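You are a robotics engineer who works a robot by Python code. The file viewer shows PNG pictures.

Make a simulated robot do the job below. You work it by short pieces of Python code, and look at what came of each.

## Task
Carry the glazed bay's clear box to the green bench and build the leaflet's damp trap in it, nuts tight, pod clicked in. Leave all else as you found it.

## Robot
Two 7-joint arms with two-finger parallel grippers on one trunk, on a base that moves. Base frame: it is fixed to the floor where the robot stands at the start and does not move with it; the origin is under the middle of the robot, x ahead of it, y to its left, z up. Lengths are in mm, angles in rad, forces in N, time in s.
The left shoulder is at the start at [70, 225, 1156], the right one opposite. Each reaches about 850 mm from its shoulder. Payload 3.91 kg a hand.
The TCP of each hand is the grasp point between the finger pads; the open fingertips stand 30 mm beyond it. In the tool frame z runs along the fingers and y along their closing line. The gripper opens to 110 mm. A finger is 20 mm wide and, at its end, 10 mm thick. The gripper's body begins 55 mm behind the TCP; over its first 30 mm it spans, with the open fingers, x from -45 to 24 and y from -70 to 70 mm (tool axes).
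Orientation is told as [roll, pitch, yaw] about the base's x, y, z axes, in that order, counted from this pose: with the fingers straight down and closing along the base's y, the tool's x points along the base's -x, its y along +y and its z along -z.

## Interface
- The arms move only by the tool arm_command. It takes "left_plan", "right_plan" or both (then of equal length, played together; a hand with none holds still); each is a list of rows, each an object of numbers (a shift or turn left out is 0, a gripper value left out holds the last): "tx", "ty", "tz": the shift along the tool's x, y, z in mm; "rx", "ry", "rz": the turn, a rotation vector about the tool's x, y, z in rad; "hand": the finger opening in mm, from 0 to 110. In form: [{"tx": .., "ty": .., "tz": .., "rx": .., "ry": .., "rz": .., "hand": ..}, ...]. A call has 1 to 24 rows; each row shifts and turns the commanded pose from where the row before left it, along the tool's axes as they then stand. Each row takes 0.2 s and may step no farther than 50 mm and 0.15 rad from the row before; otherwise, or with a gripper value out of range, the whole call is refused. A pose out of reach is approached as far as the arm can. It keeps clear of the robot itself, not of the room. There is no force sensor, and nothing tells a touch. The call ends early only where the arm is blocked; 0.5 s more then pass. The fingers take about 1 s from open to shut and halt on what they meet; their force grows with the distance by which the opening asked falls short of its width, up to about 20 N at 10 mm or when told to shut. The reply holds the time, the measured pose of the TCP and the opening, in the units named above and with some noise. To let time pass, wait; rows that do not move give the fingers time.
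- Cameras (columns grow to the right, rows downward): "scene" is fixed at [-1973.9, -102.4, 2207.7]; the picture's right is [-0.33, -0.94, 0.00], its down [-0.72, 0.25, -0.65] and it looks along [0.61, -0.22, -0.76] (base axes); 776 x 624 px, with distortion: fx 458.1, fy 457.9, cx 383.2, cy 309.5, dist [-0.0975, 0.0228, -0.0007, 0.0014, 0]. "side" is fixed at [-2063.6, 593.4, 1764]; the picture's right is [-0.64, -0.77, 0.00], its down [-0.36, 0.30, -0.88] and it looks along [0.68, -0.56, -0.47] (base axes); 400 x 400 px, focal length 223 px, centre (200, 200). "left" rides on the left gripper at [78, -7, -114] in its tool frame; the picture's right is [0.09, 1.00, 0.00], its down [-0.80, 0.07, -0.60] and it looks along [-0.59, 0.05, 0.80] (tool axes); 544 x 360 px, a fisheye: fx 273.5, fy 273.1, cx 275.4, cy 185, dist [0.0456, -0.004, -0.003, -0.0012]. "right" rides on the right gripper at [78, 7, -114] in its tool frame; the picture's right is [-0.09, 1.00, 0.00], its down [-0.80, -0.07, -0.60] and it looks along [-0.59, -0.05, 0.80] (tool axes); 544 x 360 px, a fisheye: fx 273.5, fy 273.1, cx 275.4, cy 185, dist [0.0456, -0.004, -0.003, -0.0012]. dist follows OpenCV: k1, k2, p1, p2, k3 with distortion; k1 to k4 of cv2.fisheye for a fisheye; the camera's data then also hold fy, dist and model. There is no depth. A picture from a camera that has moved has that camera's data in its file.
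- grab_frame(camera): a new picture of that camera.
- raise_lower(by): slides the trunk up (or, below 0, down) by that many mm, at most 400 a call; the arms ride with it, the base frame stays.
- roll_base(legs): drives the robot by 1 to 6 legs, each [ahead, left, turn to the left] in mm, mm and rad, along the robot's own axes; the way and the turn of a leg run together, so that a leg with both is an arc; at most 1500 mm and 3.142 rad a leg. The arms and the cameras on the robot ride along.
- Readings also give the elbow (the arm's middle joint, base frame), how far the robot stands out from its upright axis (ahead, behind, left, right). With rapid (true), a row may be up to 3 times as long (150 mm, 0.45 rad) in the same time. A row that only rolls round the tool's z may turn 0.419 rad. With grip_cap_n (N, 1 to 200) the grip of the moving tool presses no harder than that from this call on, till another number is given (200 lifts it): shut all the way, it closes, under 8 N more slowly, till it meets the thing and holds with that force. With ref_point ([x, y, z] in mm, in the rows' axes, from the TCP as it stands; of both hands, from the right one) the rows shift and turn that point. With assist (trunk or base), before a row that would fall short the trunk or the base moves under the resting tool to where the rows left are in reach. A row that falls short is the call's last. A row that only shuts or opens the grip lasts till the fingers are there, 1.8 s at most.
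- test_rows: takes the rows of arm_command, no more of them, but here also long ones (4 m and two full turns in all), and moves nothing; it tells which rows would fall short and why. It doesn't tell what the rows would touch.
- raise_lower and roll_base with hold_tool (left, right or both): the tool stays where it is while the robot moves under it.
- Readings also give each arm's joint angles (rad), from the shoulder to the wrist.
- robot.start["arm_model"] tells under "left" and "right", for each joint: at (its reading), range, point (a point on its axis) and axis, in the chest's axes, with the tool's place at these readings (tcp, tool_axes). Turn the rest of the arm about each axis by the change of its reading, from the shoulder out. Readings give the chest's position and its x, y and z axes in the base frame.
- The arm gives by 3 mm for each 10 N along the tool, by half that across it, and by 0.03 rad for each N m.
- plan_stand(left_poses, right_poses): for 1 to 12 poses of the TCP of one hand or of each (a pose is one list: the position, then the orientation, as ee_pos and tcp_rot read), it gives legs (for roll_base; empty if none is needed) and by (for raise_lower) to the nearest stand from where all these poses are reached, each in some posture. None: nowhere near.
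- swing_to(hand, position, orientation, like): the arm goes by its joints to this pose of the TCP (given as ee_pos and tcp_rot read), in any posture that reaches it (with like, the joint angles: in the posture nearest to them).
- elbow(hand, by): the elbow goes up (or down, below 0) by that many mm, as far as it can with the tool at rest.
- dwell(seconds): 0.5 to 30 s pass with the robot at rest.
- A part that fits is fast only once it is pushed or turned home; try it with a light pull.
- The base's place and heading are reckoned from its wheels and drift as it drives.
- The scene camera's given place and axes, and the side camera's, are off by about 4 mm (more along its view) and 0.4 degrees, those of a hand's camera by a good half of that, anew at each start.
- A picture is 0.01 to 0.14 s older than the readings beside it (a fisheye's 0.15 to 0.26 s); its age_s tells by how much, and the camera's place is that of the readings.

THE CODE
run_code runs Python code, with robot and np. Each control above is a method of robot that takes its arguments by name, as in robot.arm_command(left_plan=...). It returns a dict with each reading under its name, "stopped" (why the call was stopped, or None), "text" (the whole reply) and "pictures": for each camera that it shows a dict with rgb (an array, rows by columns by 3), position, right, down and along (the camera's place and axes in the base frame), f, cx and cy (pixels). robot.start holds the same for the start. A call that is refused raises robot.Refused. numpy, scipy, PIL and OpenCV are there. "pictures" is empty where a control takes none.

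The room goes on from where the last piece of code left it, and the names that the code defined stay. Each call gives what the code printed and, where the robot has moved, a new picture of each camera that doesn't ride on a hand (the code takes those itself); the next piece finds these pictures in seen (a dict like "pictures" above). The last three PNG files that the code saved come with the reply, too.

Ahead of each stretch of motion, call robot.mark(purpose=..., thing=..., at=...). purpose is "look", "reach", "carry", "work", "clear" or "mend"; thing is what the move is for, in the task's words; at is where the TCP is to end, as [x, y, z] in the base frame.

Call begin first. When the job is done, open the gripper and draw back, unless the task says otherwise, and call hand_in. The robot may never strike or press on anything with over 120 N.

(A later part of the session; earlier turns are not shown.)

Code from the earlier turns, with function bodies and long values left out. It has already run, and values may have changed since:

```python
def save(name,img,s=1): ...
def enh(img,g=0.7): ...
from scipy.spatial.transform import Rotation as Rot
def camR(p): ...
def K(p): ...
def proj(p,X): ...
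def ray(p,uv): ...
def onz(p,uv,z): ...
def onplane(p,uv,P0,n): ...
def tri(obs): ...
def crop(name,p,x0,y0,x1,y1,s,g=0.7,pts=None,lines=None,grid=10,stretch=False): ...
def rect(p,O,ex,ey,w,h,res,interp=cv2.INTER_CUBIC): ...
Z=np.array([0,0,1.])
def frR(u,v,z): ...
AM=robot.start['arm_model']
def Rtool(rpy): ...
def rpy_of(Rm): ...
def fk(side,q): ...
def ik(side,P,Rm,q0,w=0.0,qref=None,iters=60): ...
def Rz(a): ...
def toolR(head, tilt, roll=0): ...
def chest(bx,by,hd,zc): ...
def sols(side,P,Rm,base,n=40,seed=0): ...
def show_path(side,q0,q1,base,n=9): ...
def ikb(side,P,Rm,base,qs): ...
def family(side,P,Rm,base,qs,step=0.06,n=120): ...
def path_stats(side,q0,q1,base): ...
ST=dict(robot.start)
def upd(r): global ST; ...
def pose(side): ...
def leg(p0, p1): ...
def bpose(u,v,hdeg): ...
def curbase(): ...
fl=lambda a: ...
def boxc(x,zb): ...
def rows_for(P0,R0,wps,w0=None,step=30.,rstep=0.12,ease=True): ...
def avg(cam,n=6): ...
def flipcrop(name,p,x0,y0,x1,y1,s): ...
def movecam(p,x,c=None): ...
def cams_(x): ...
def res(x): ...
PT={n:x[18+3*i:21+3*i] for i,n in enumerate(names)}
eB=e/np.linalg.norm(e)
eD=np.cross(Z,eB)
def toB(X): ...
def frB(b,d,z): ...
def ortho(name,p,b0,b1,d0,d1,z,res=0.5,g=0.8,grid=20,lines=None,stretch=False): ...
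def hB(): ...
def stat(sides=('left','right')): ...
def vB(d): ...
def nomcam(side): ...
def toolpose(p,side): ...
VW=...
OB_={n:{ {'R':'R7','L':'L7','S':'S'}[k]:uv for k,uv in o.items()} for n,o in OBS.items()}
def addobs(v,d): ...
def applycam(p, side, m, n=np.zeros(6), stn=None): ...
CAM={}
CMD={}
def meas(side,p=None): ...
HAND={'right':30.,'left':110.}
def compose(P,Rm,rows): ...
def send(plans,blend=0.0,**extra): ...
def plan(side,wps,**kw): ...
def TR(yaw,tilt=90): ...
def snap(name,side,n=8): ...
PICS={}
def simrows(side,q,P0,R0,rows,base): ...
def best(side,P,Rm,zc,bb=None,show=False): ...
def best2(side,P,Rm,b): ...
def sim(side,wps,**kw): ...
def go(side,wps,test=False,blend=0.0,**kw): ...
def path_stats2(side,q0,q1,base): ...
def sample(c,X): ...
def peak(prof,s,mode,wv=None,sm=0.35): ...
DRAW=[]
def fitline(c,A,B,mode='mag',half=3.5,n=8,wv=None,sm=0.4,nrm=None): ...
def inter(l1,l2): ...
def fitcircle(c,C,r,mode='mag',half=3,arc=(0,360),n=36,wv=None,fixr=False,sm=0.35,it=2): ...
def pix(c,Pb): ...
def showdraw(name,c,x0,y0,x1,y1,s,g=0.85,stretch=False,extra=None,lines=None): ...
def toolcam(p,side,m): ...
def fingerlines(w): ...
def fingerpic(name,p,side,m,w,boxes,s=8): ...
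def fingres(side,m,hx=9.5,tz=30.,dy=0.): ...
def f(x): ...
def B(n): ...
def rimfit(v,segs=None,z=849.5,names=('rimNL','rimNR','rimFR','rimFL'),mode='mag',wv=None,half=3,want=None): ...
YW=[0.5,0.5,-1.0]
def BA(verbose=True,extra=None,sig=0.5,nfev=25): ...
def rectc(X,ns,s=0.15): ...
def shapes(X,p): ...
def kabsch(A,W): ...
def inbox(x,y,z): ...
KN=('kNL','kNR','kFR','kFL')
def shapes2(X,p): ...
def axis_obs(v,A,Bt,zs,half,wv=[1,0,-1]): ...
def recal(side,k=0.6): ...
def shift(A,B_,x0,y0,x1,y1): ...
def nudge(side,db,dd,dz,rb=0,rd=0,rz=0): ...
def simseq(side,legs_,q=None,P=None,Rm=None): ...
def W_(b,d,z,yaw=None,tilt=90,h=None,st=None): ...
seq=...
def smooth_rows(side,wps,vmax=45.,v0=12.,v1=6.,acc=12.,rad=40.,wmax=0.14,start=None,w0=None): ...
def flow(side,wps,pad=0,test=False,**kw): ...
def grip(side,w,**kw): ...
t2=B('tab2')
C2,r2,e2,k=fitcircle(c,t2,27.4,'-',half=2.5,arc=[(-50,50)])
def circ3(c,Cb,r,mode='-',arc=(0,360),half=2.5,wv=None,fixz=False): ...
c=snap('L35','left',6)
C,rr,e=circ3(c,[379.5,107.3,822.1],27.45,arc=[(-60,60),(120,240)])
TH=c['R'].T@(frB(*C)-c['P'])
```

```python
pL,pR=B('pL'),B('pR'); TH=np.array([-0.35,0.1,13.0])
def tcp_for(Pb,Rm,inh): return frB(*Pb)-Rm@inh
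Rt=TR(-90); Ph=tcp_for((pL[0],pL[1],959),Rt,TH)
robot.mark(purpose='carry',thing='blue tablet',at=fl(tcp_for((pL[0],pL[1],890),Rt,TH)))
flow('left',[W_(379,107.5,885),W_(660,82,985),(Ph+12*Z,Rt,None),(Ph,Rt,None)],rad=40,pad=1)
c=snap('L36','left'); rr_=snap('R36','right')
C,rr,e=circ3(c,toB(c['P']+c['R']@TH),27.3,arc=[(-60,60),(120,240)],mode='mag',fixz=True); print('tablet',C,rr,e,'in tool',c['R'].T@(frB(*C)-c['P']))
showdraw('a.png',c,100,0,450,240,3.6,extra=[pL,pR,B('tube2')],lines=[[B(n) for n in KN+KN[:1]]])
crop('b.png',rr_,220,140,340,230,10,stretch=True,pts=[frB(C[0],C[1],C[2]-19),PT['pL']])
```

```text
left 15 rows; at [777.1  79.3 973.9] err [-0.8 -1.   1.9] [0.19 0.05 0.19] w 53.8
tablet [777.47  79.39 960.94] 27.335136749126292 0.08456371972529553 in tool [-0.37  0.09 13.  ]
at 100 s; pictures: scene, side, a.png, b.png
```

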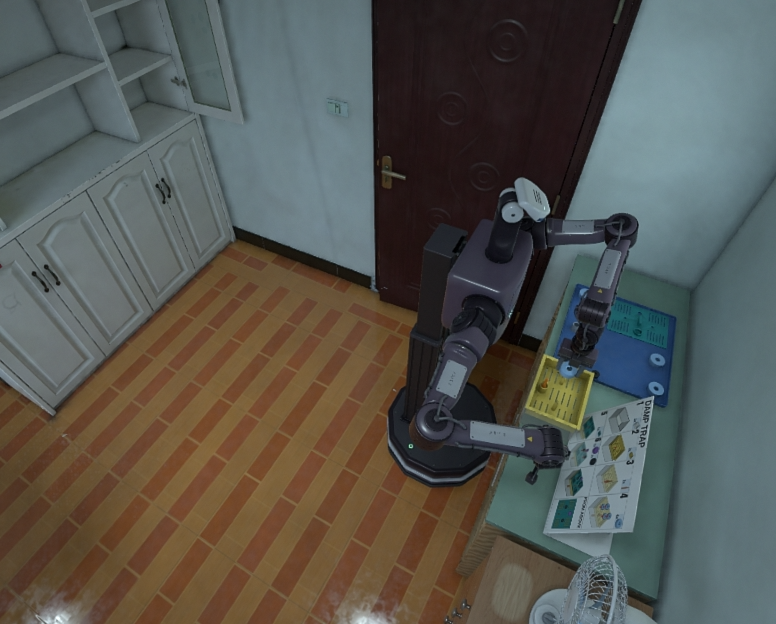

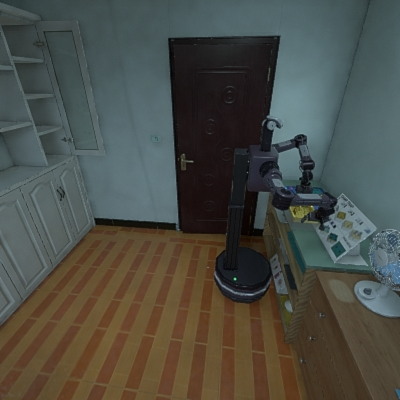

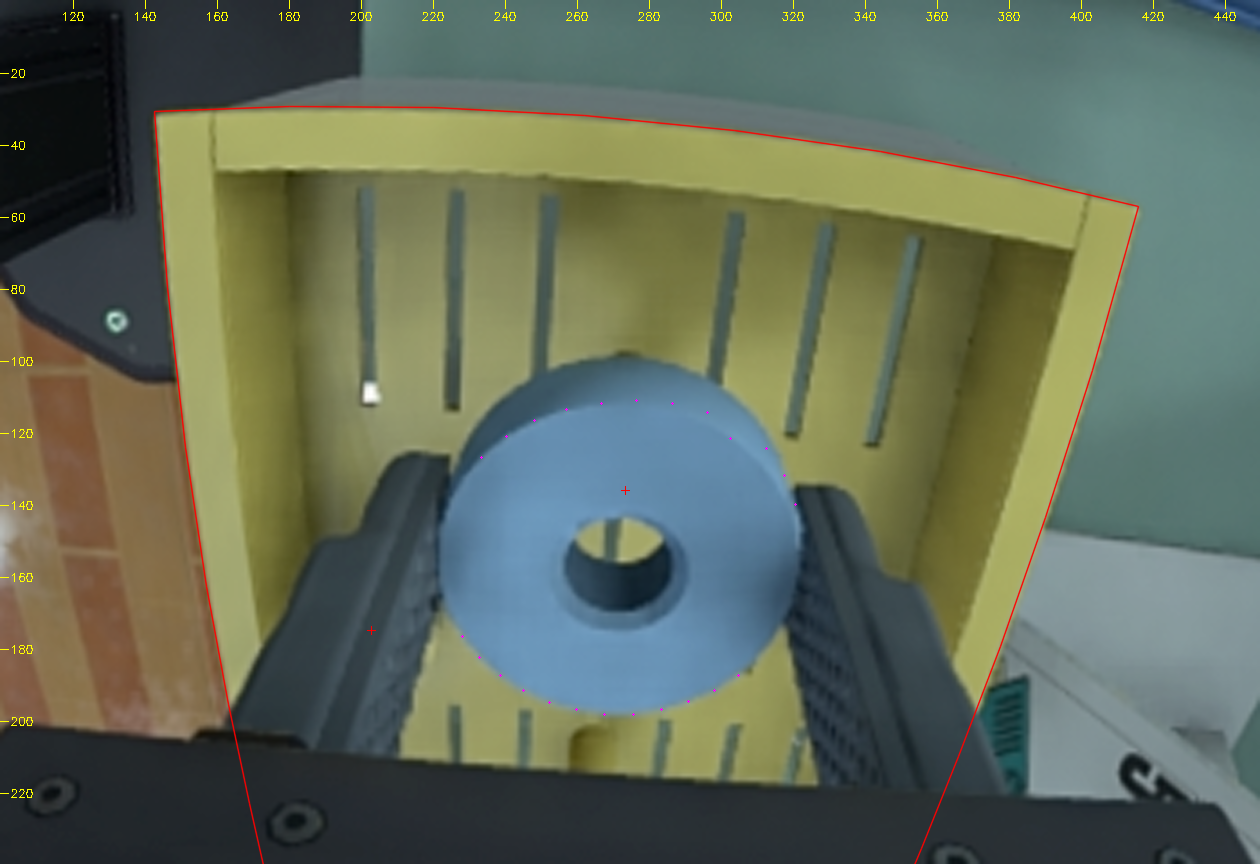

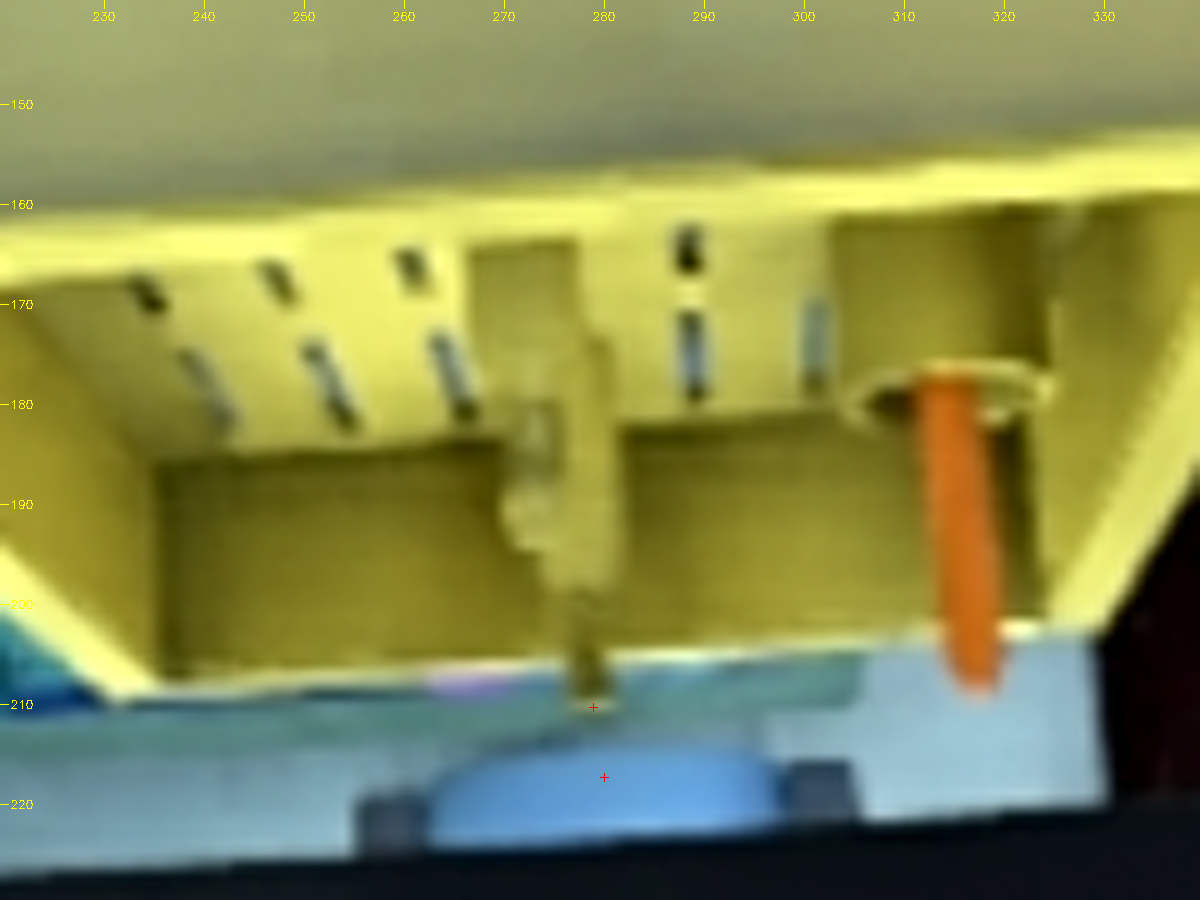

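```python
def basket_off(c,segs,mode='+',wv=YW,z=None):
    """shift of the basket as this view sees it against the map (db,dd,dz) from its outer rim lines"""
    Cn=[B(n) for n in KN]; cp=toB(c['position']); rows=[];rhs=[]
    for i,(a,b) in segs.items():
        A,B_=Cn[i],Cn[(i+1)%4]; P0,P1,e=fitline(c,A+a*(B_-A),A+b*(B_-A),mode=mode,wv=wv,half=3)
        t=(B_-A)/np.linalg.norm(B_-A); nr=np.cross([0,0,1.],t)
        for Pm,f in((P0,a),(P1,b)):
            Q=A+f*(B_-A); rows.append([nr[0],nr[1],(Q-cp)@nr/(cp[2]-Q[2])]); rhs.append((Pm-Q)@nr)
    rows=np.r_[np.array(rows),[[0,0,0.25],[0.02,0,0],[0,0.02,0]]]; x=np.linalg.lstsq(rows,np.r_[rhs,0,0,0],rcond=None)[0]
    return x,np.round(rows[:-3]@x-rhs,2)
c=CAM['L36']; off,rs=basket_off(c,{3:(0.1,0.9),0:(0.03,0.35),2:(0.65,0.97)}); DRAW.clear(); print(off,rs)
def rel(side,db,dd,dz): return CMD[side][0]+db*eB+dd*eD+dz*Z
d=(pL+off)-C; print('correction',d)
FLOOR=871.0
zdown=(FLOOR+off[2]+19.0)-C[2]; print(zdown)
go('left',[(rel('left',d[0],d[1],-8),None,None,8),(rel('left',d[0],d[1],-22),None,None,8),(rel('left',d[0],d[1],zdown+12),None,None,8),(rel('left',d[0],d[1],zdown+1),None,None,4),(rel('left',d[0],d[1],zdown+1),None,None,4)])
c=snap('L37','left'); rr_=snap('R37','right')
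C1,rr,e=circ3(c,toB(c['P']+c['R']@TH),27.3,arc=[(-60,60),(120,240)],mode='mag',fixz=True); print('tablet',C1,rr,e,'in tool',c['R'].T@(frB(*C1)-c['P']))
print(basket_off(c,{3:(0.1,0.9),0:(0.03,0.25),2:(0.75,0.97)}),shift(CAM['R36'],rr_,300,150,360,210))
showdraw('a.png',c,50,0,500,240,3,extra=[pL,pR,B('tube2')],lines=[[B(n) for n in KN+KN[:1]]])
crop('b.png',rr_,220,140,340,230,10,stretch=True)
```

```text
[0.13 0.18 0.36] [ 0.26 -0.26  0.01  0.01  0.11 -0.09]
correction [  0.93   1.13 -29.5 ]
-70.5770646257838
left 13 rows; at [778.8  80.  903.5] err [-0.1 -1.3  1. ] [0.18 0.11 0.16] w 53.8
tablet [779.15  80.12 890.45] 27.31206728126802 0.022833425485295322 in tool [-0.4   0.06 13.  ]
(array([ 0.68,  0.1 , -2.54]), array([ 0.23, -0.23,  0.02, -0.11,  0.03, -0.12])) (0.977, array([ 0.32, -0.07], dtype=float32))
at 103 s; pictures: scene, side, a.png, b.png
```

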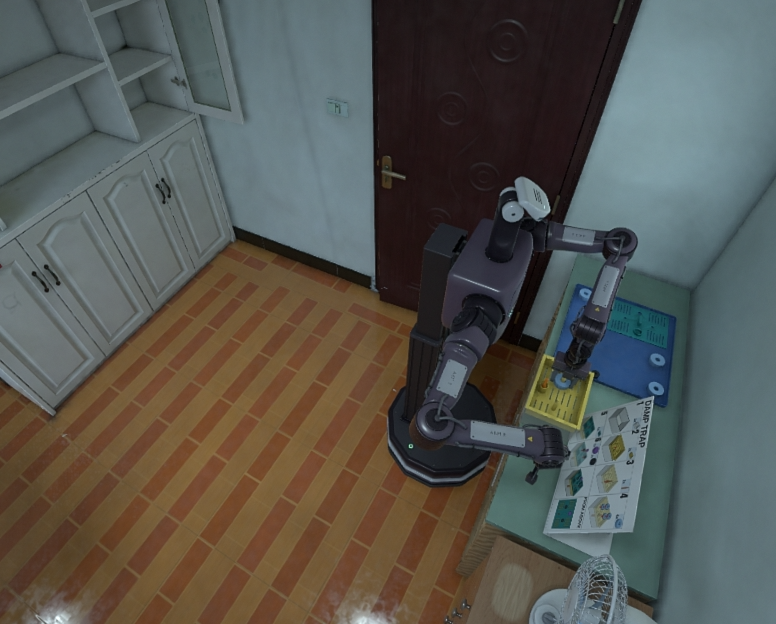

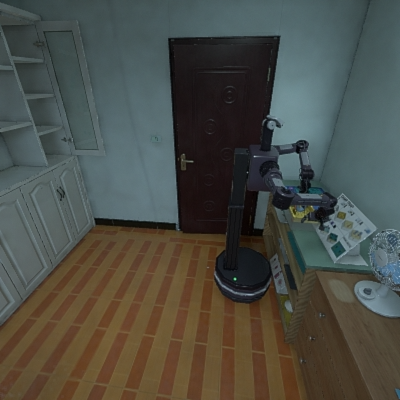

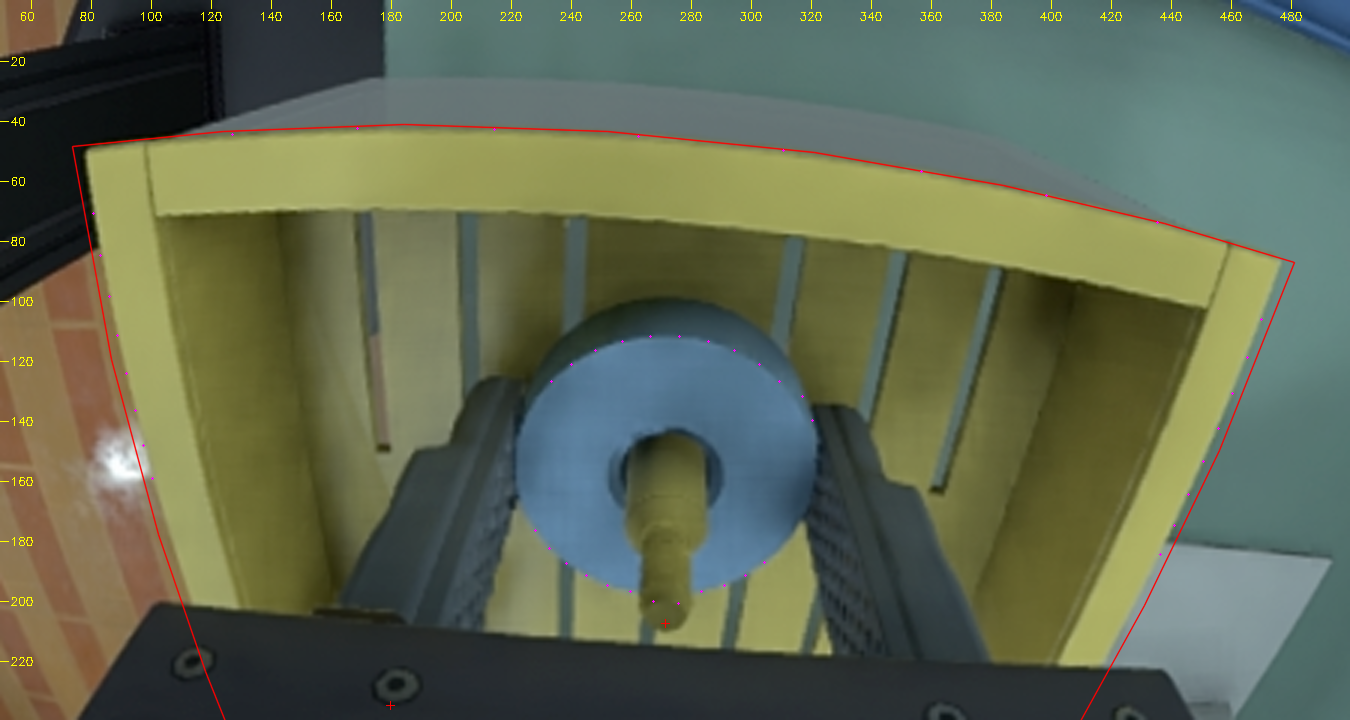

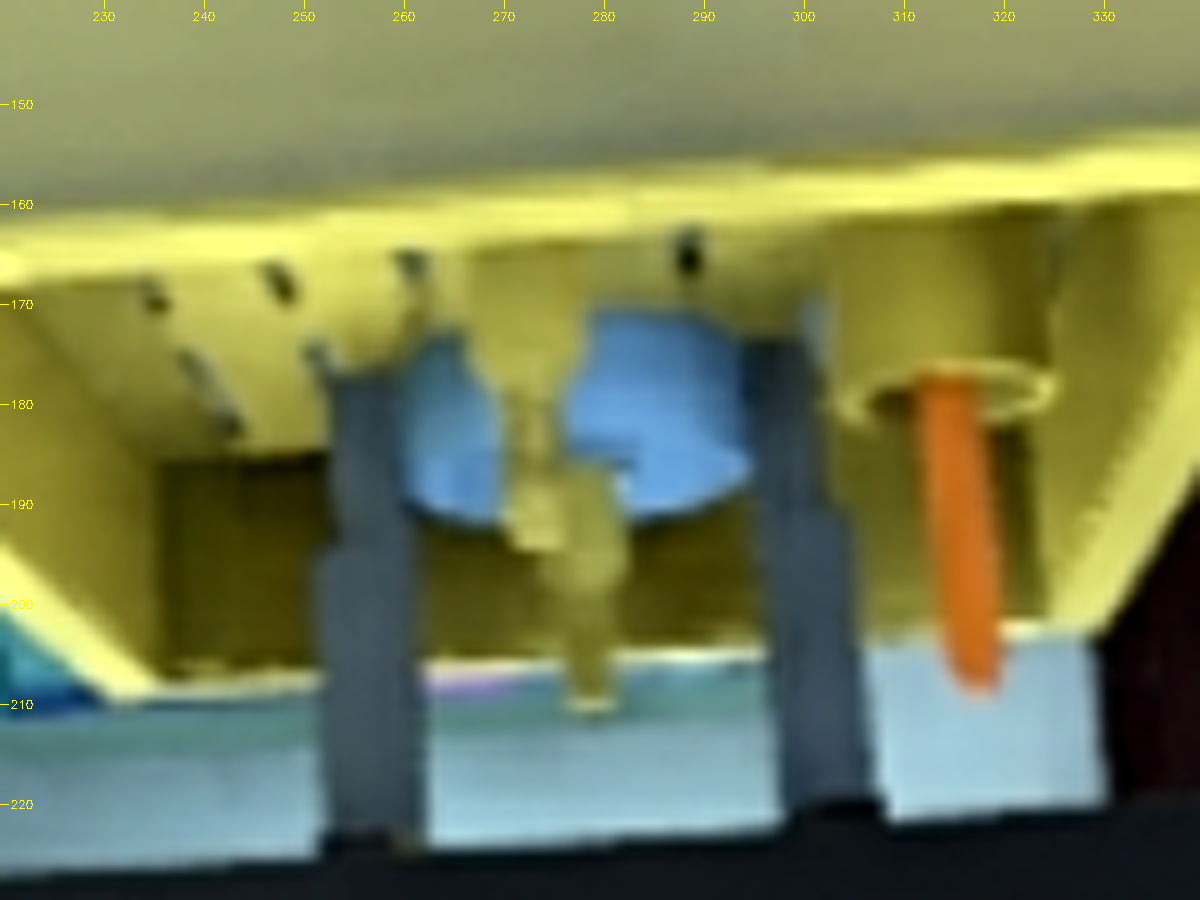

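```python
c37=CAM['L37']
VW.pop('L24'); VW['L36']=PICS['L36']; VW['L37']=PICS['L37']; VW['L34']=PICS['L34']
for v,sg in(('L36',{3:(0.1,0.9),0:(0.03,0.35),2:(0.65,0.97),1:(None,0)}),('L37',{3:(0.1,0.9),0:(0.03,0.25),2:(0.75,0.97),1:(None,0)})):
    o=rimfit(v,segs=sg,z=912,names=KN,mode='+',wv=YW,half=3); addobs(v,{k:pix(CAM[v],x)+(0.4,) for k,x in o.items()})
DRAW.clear(); addobs('L37',dict(pL=(271.2,204.3,.8)))
C,rr,e=circ3(CAM['L34'],[379.5,107.3,822.1],27.3,fixz=True); DRAW.clear(); addobs('L34',dict(tab2=pix(CAM['L34'],C)+(0.3,)))
BA(extra=shapes2,verbose=['pL','pR','tube2','tab1','tab2','tab3','tab4']+list(KN))
send({'left':plan('left',[(rel('left',0,0,-2.6),None,None,3)])+[{'tx':0.}]})
c=snap('L38','left',4); print('basket in view',shift(c37,c,160,60,260,100),'tablet',shift(c37,c,235,105,310,140))
robot.mark(purpose='clear',thing='blue tablet',at=fl(frB(778,80,975)))
grip('left',70)
c2=snap('L39','left',4); print('basket in view',shift(c,c2,160,60,260,100),'tablet',shift(c,c2,235,105,310,140))
crop('a.png',c2,100,0,450,240,3.6,g=0.85)
```

```text
L36 {'kNL': array([716.8,  -8.8, 912. ]), 'kFL': array([716.6, 170.3, 912. ])} [0.01, 0.03, 0.01]
L37 {'kNL': array([717. ,  -7.1, 912. ]), 'kFL': array([716.9, 167.8, 912. ])} [0.08, 0.02, 0.01]
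left [-1.68  2.07  0.45] [-0.14 -0.26 -0.09] sd [0.32 0.21 0.6 ] [0.06 0.07 0.07]
right [-4.16  1.66  6.94] [-0.2  -0.17 -0.1 ] sd [0.33 0.23 0.62] [0.07 0.09 0.08]
{'hx': np.float64(9.62), 'tz': np.float64(29.19), 'dy': np.float64(0.76)} finger rms 0.79 its 4
view corrections L27[0.3 0.2 0.1][ 0.04 -0.01  0.03] L36[ 0.1 -0.  -0.7][-0.   -0.02 -0.03] L37[-0.4  0.2  1.9][ 0.01  0.05 -0.03] L34[-0.4  0.  -0.2][0. 0. 0.]
tab1 [257.2  79.  822.4] sd [0.6 0.6 0.8] R7(0.6,-0.2) L7(-0.4,0.2) S(0.2,0.1) L9(0.1,0.2) L16(-0.1,0.0) L27(-0.0,0.0)
tab2 [379.4 107.4 822.5] sd [0.5 0.5 0.8] R7(-0.1,0.2) L7(-0.0,0.1) S(-0.1,0.1) L9(-0.2,0.0) L16(0.1,-0.2) L27(0.1,-0.0) L34(0.0,-0.0)
tab3 [470.6 396.8 822.4] sd [0.8 0.7 0.8] R7(1.5,0.1) S(0.3,0.3) L17(-0.1,0.2) L16(0.5,0.5)
tab4 [606.5 406.  822.5] sd [0.7 0.7 0.8] R7(-0.1,-0.1) S(0.2,0.3) L9(0.2,0.4) R9(-0.1,0.1) L17(-0.2,-0.1) R14(-0.0,-0.1) R13(-0.1,0.4)
pL [778.6  80.6 930.5] sd [0.4 0.4 0.7] L26(0.0,0.2) R26(0.9,0.5) L37(0.1,0.1)
pR [888.8  80.8 930.6] sd [0.5 0.5 0.7] L26(0.1,-0.1) R26(0.4,-0.2)
tube2 [833.9  26.1 901. ] sd [0.5 0.5 0.8] R26(-0.0,0.2) L26(-0.2,-0.1)
kNR [950.4  -8.2 912.7] sd [0.5 0.5 0.7] R26(0.3,-0.4) L26(0.0,0.1)
kFR [950.5 169.6 912.6] sd [0.5 0.6 0.7] R26(-1.9,-0.3) L26(-0.1,0.1)
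kNL [716.7  -8.1 912.5] sd [0.4 0.4 0.7] R26(-0.8,-0.7) L26(0.2,0.0) L36(0.2,-0.1) L37(-0.2,-0.1)
kFL [716.8 169.7 912.5] sd [0.4 0.4 0.7] R26(0.8,0.2) L26(-0.0,0.0) L36(-0.2,0.1) L37(0.2,0.1)
left 2 rows; at [778.3  79.8 902.5] err [-0.6 -1.6  2.7] [0.2  0.08 0.17] w 53.8
basket in view (0.984, array([-2.11,  2.3 ], dtype=float32)) tablet (0.995, array([-0.11,  0.12], dtype=float32))
left 1 rows; at [779.4  80.5 902. ] err [ 0.6 -0.9  2.2] [ 0.1   0.1  -0.25] w 69.6
basket in view (0.986, array([-7.58, -0.1 ], dtype=float32)) tablet (0.989, array([-7.75, -1.17], dtype=float32))
at 104 s; pictures: scene, side, a.png
```

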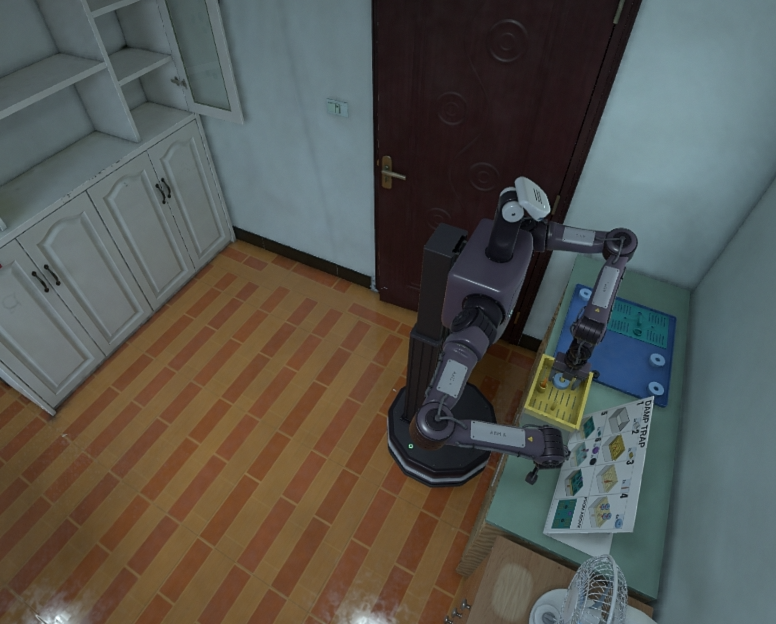

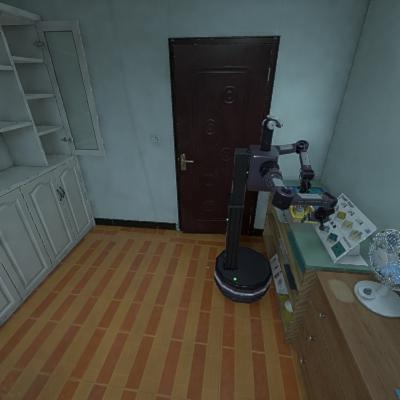

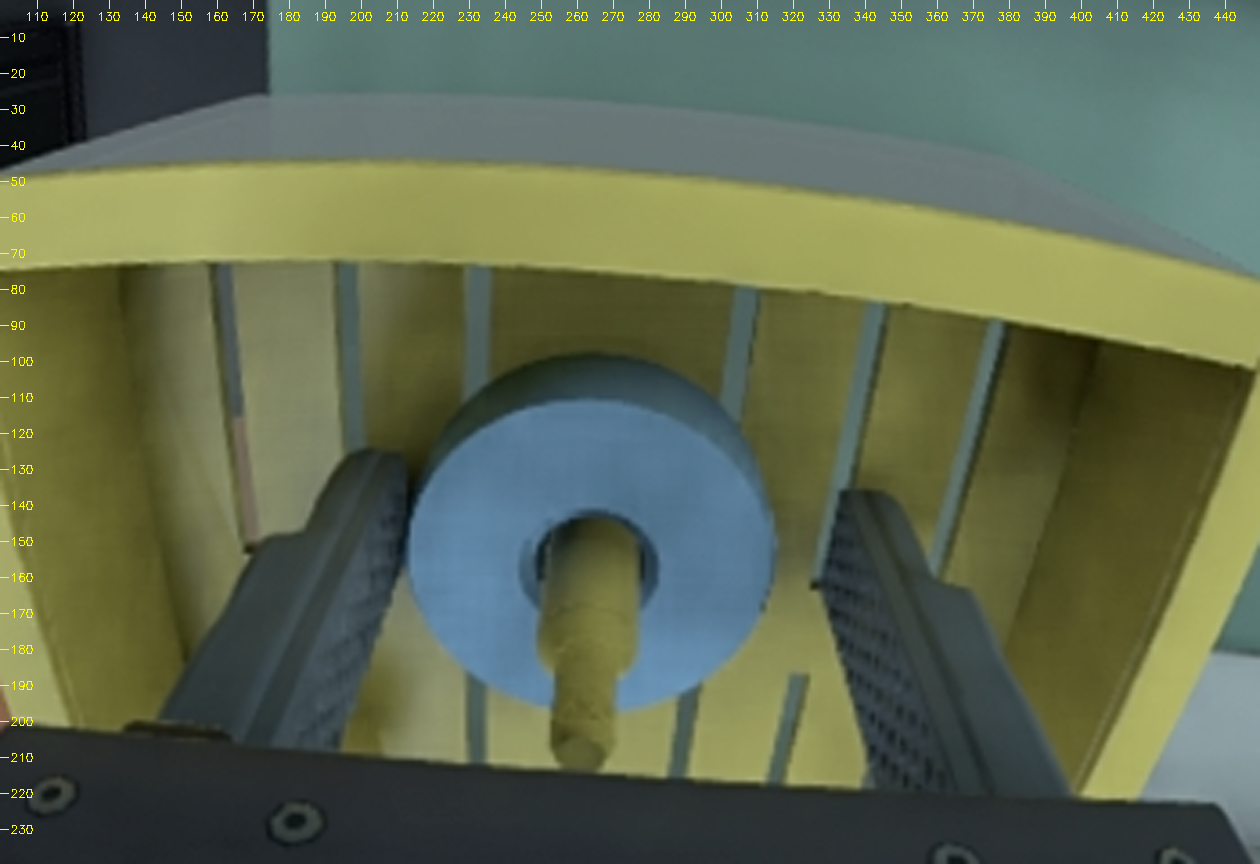

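```python
r39=snap('R39','right')
print('basket',shift(CAM['R37'],r39,300,150,360,175),'box bottom',shift(CAM['R37'],r39,300,58,345,100),'ref leaflet',shift(CAM['R37'],r39,100,60,170,135))
flow('left',[W_(779,80,975),W_(760,80,990)],v0=8,v1=12,rad=15)
c=snap('L40','left'); r40=snap('R40','right')
print('basket',shift(CAM['R26'],r40,300,150,360,175),'box bottom',shift(CAM['R26'],r40,300,58,345,100),'ref leaflet',shift(CAM['R26'],r40,100,60,170,135))
print(basket_off(c,{3:(0.1,0.9),0:(0.03,0.3),2:(0.7,0.97)}))
showdraw('a.png',c,100,0,450,240,3.6,extra=[pL,pR,B('tube2')],lines=[[B(n) for n in KN+KN[:1]]])
crop('b.png',r40,150,50,380,230,6,stretch=True)
```

```text
basket (0.985, array([ 2.7 , -0.22], dtype=float32)) box bottom (0.999, array([0.13, 0.06], dtype=float32)) ref leaflet (0.962, array([-0.03,  0.35], dtype=float32))
left 5 rows; at [760.2  80.7 991.6] err [0.2 0.7 1.6] [ 0.28  0.07 -0.37] w 69.8
basket (0.981, array([2.73, 0.25], dtype=float32)) box bottom (0.998, array([0.17, 0.03], dtype=float32)) ref leaflet (0.933, array([-0.22,  0.46], dtype=float32))
(array([ 1.15, -2.46,  0.31]), array([ 0.  , -0.  ,  0.02,  0.  ,  0.06, -0.04]))
at 106 s; pictures: scene, side, a.png, b.png
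```

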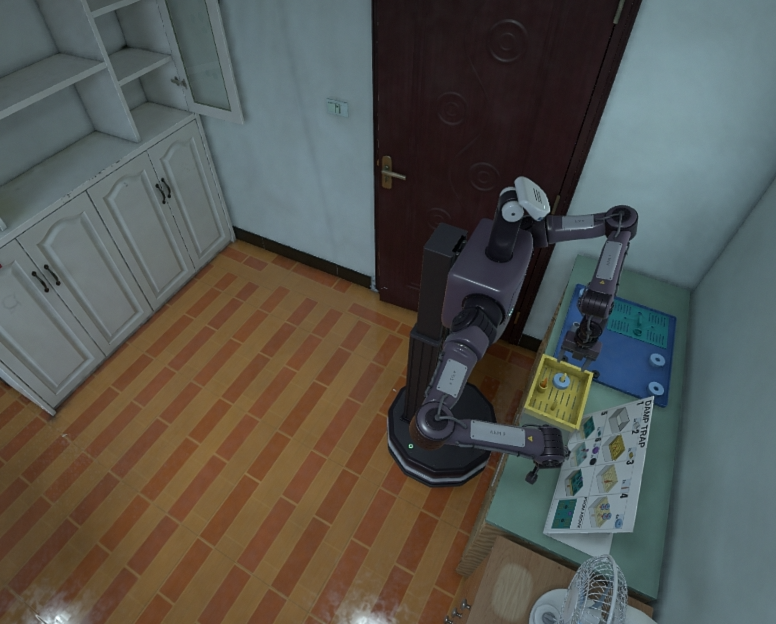

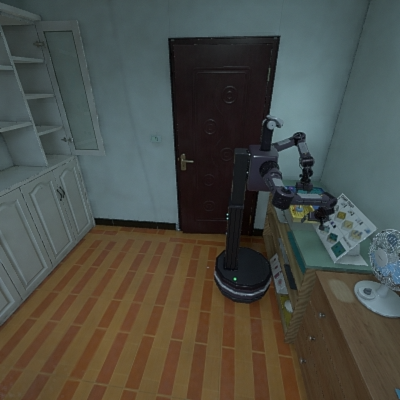

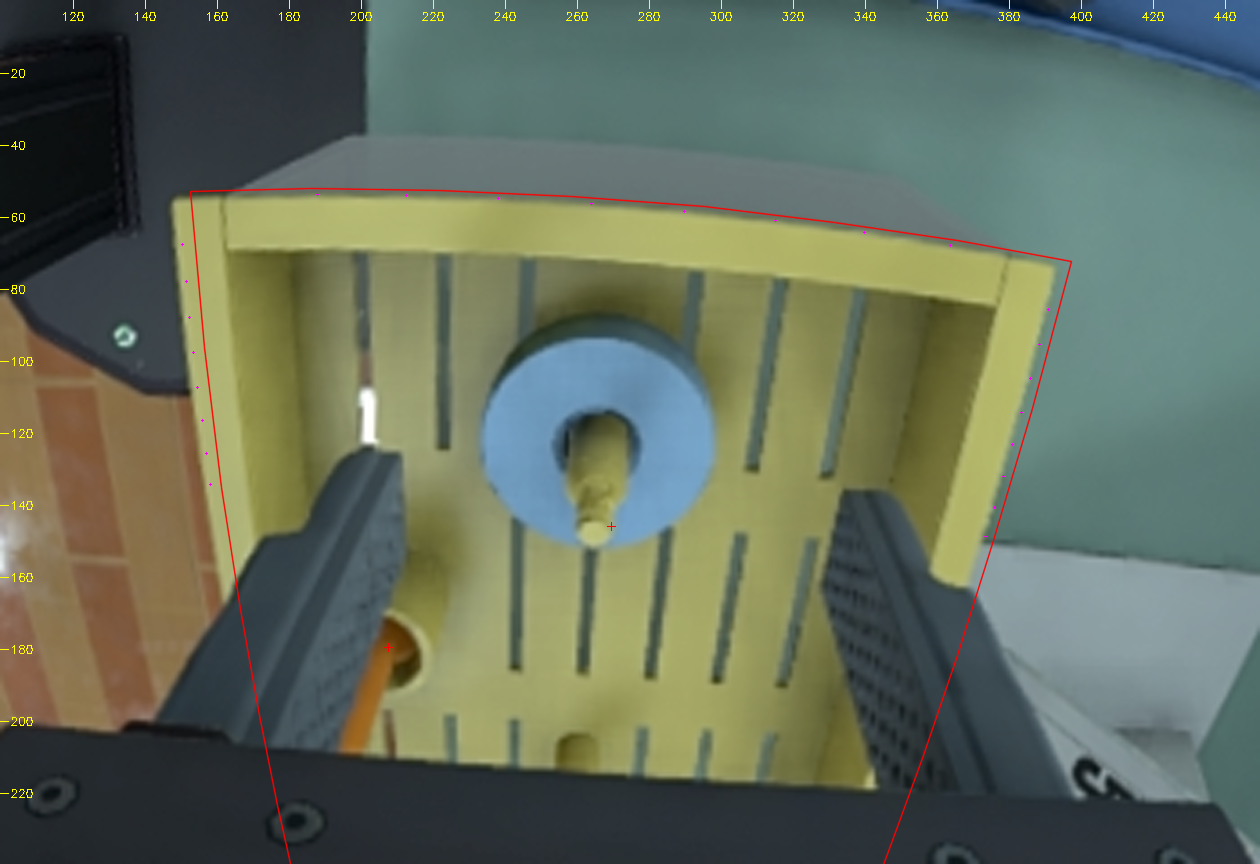

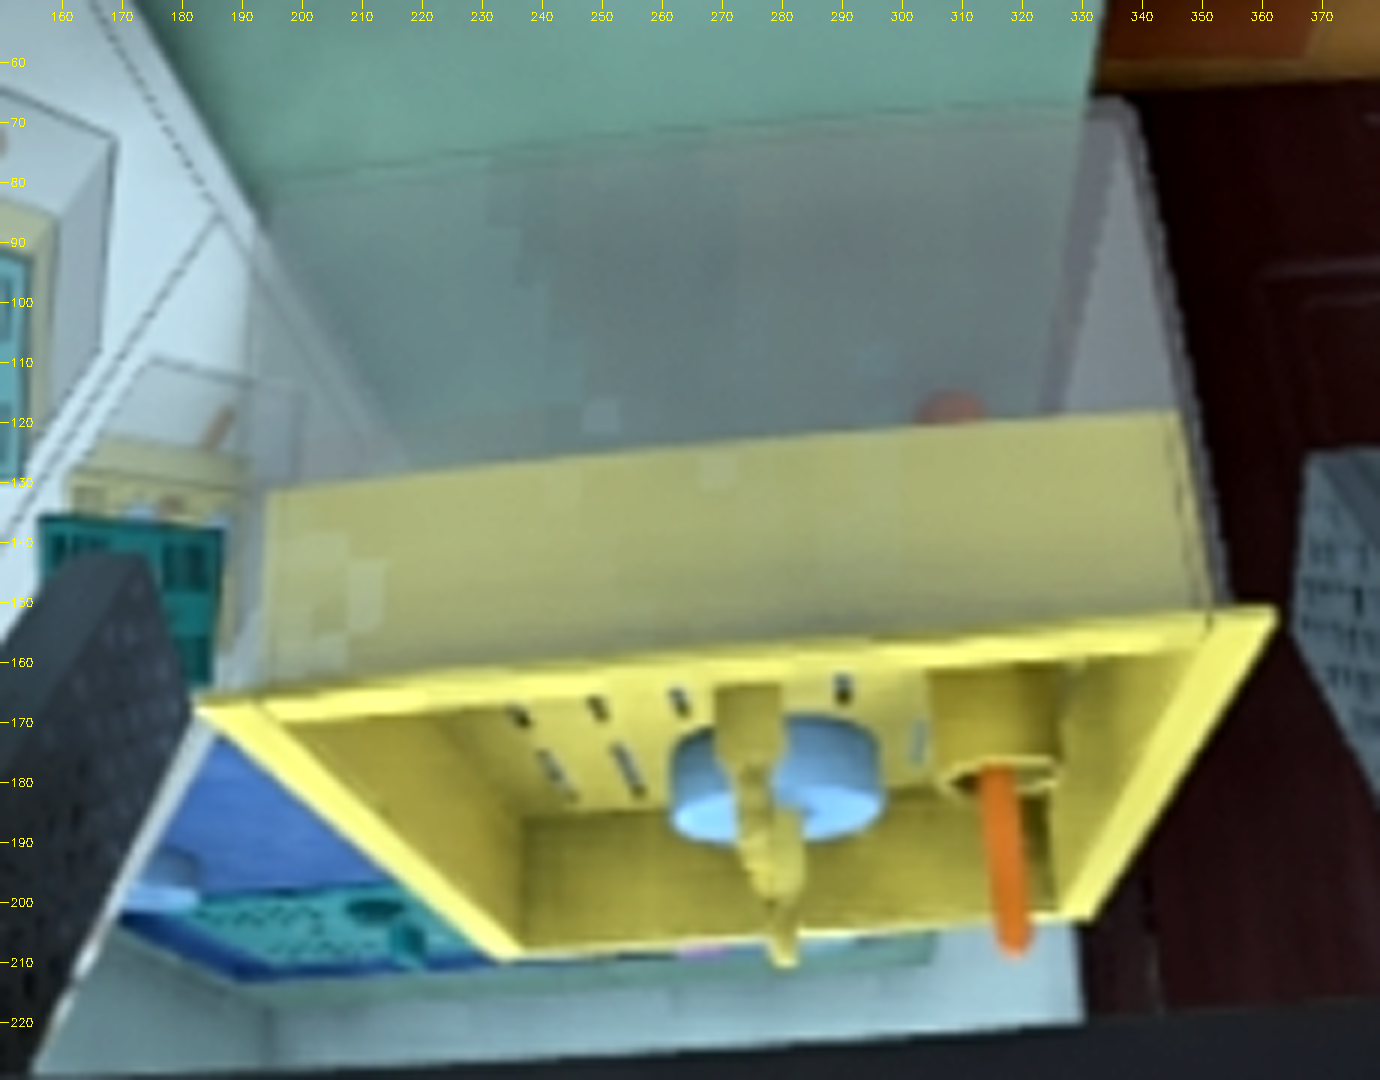

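```python
for n in KN+('pL','pR','tube2'): PT[n]=PT[n]+0.8*eB-2.6*eD; OB_.pop(n)
pL,pR=B('pL'),B('pR'); print(pL,pR)
ortho('a.png',CAM['L27'],185,420,20,190,810,res=0.2,grid=10)
ortho('b.png',CAM['L17'],420,690,330,480,810,res=0.2,grid=10);
```

```text
[779.37  77.98 930.45] [889.64  78.25 930.55]
at 106 s; pictures: a.png, b.png
```

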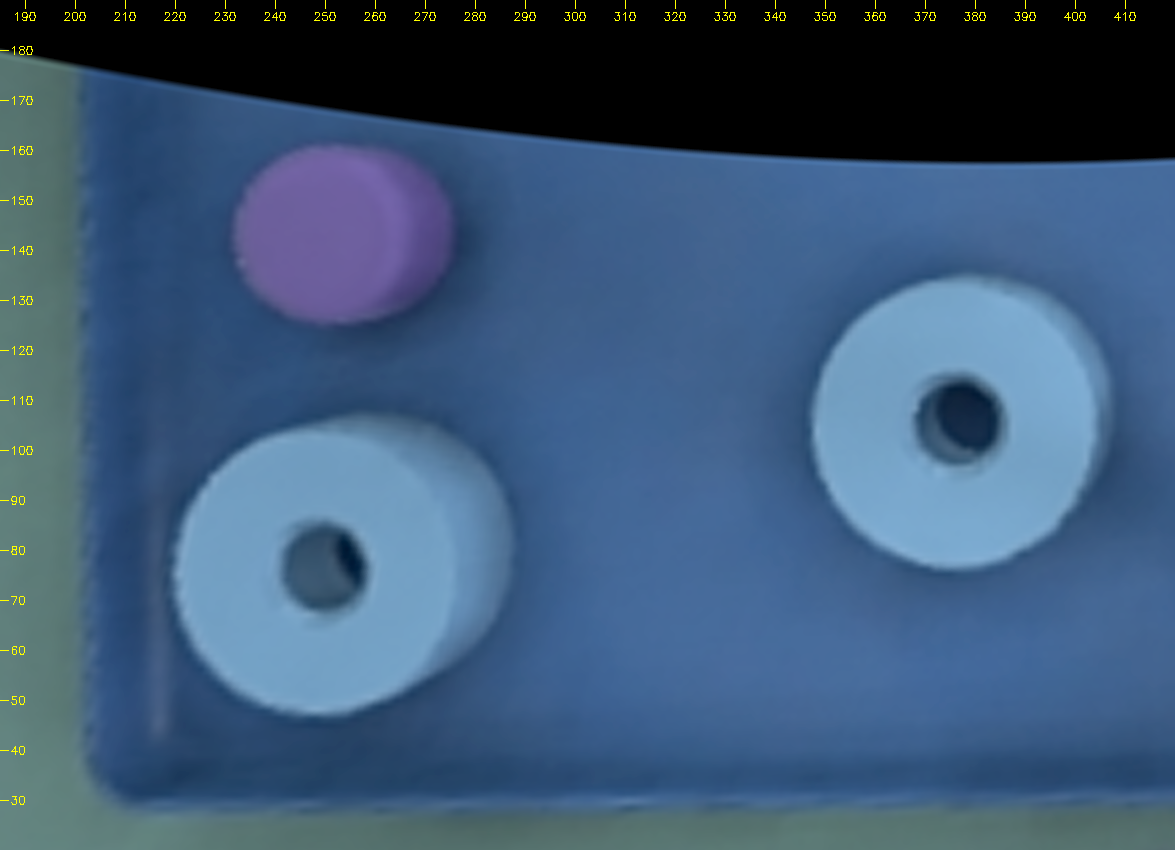

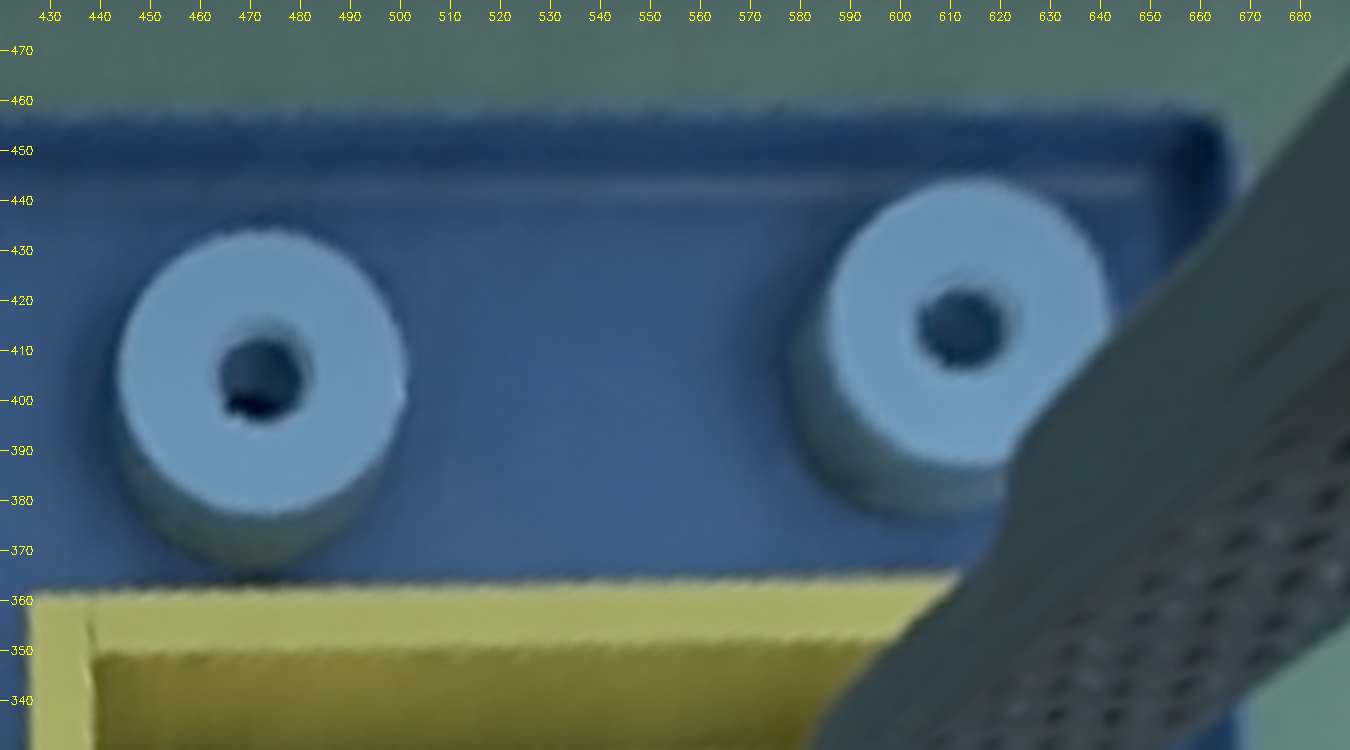

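```python
nudge('left',0,0,0.8)
def tab_in_hand(c,Rlevel_guess,TH):
    C,rr,e=circ3(c,toB(c['P']+c['R']@TH),27.3,arc=[(-60,60),(120,240)],mode='mag',fixz=True); return C,rr,e
def arcs_for(c,w=55):
    x=vB(c['R'][:,0]); a=np.degrees(np.arctan2(x[1],x[0])); return [(a-w,a+w),(a+180-w,a+180+w)]
t1=B('tab1'); robot.mark(purpose='reach',thing='blue tablet',at=fl(frB(t1[0],t1[1],840)))
flow('left',[W_(660,80,985,h=68),W_(t1[0]+8,t1[1],900,-130,h=67),W_(t1[0],t1[1],840.5)],rad=35,v0=25); stat(['left'])
c=snap('L41','left',5)
C,rr,e=circ3(c,t1,27.3,fixz=True); print('tablet',C,rr,e,'in tool',c['R'].T@(frB(*C)-c['P'])); showdraw('a.png',c,150,60,400,230,4)
inh=c['R'].T@(frB(*C)-c['P'])
if np.hypot(inh[0],inh[1])<3 and abs(rr-27.3)<0.6:
    grip('left',0); c=snap('L42','left',5)
    C,rr,e=circ3(c,C,27.3,arc=arcs_for(c),fixz=True); TH=c['R'].T@(frB(*C)-c['P']); print('TH',TH,rr,e); DRAW.clear()
    Rt=TR(-90); Ph=tcp_for((pL[0],pL[1],958),Rt,TH)
    robot.mark(purpose='carry',thing='blue tablet',at=fl(tcp_for((pL[0],pL[1],908),Rt,TH)))
    flow('left',[W_(t1[0]+3,t1[1],895),W_(660,80,990,-90),(Ph+12*Z,Rt,None),(Ph,Rt,None)],rad=40,pad=1)
    c=snap('L43','left',6); rr_=snap('R43','right',5)
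    C,rr,e=circ3(c,toB(c['P']+c['R']@TH),27.3,arc=arcs_for(c),mode='mag',fixz=True); print('tablet',C,rr,e,'in tool',c['R'].T@(frB(*C)-c['P']))
    off,rs=basket_off(c,{3:(0.1,0.9),0:(0.03,0.35),2:(0.65,0.97)}); print(off,rs,'correction',pL+off-C)
    showdraw('b.png',c,100,0,450,240,3.6,extra=[pL,pR,B('tube2')],lines=[[B(n) for n in KN+KN[:1]]])
```

```text
left 16 rows; at [256.1  78.7 840.5] err [-1.  -0.3 -0. ] [-0.04 -0.19 -0.11] w 67.9
t 109.7 base [ 775.46 -295.79] -0.2 chest z 1244.2
left tcp [255.6  78.7 839.4] rpy [   0.1   -0.1 -130.1] w 67.9 elb [ 252. -178. 1243.] q [ 1.73  1.48 -2.21  1.58 -1.08  0.01 -0.6 ]
tablet [257.62  78.09 822.45] 27.35545127095506 0.037140335105435796 in tool [-1.49  0.42 18.02]
left 1 rows; at [256.8  78.7 839.9] err [-0.4 -0.3 -0.6] [ 0.11 -0.03 -0.06] w 53.7
TH [-0.34 -0.01 17.47] 27.18335455507413 0.02714612956024176
left 18 rows; at [778.3  77.  974.1] err [-0.7 -1.  -1.4] [ 0.21  0.22 -0.28] w 53.7
tablet [778.63  77.1  956.59] 27.204728053998085 0.053699167509831724 in tool [-0.37  0.04 17.47]
[-1.74 -1.11 -0.13] [ 0.13 -0.13 -0.04  0.03  0.02 -0.03] correction [ -1.    -0.23 -26.26]
at 116 s; pictures: scene, side, a.png, b.png
```

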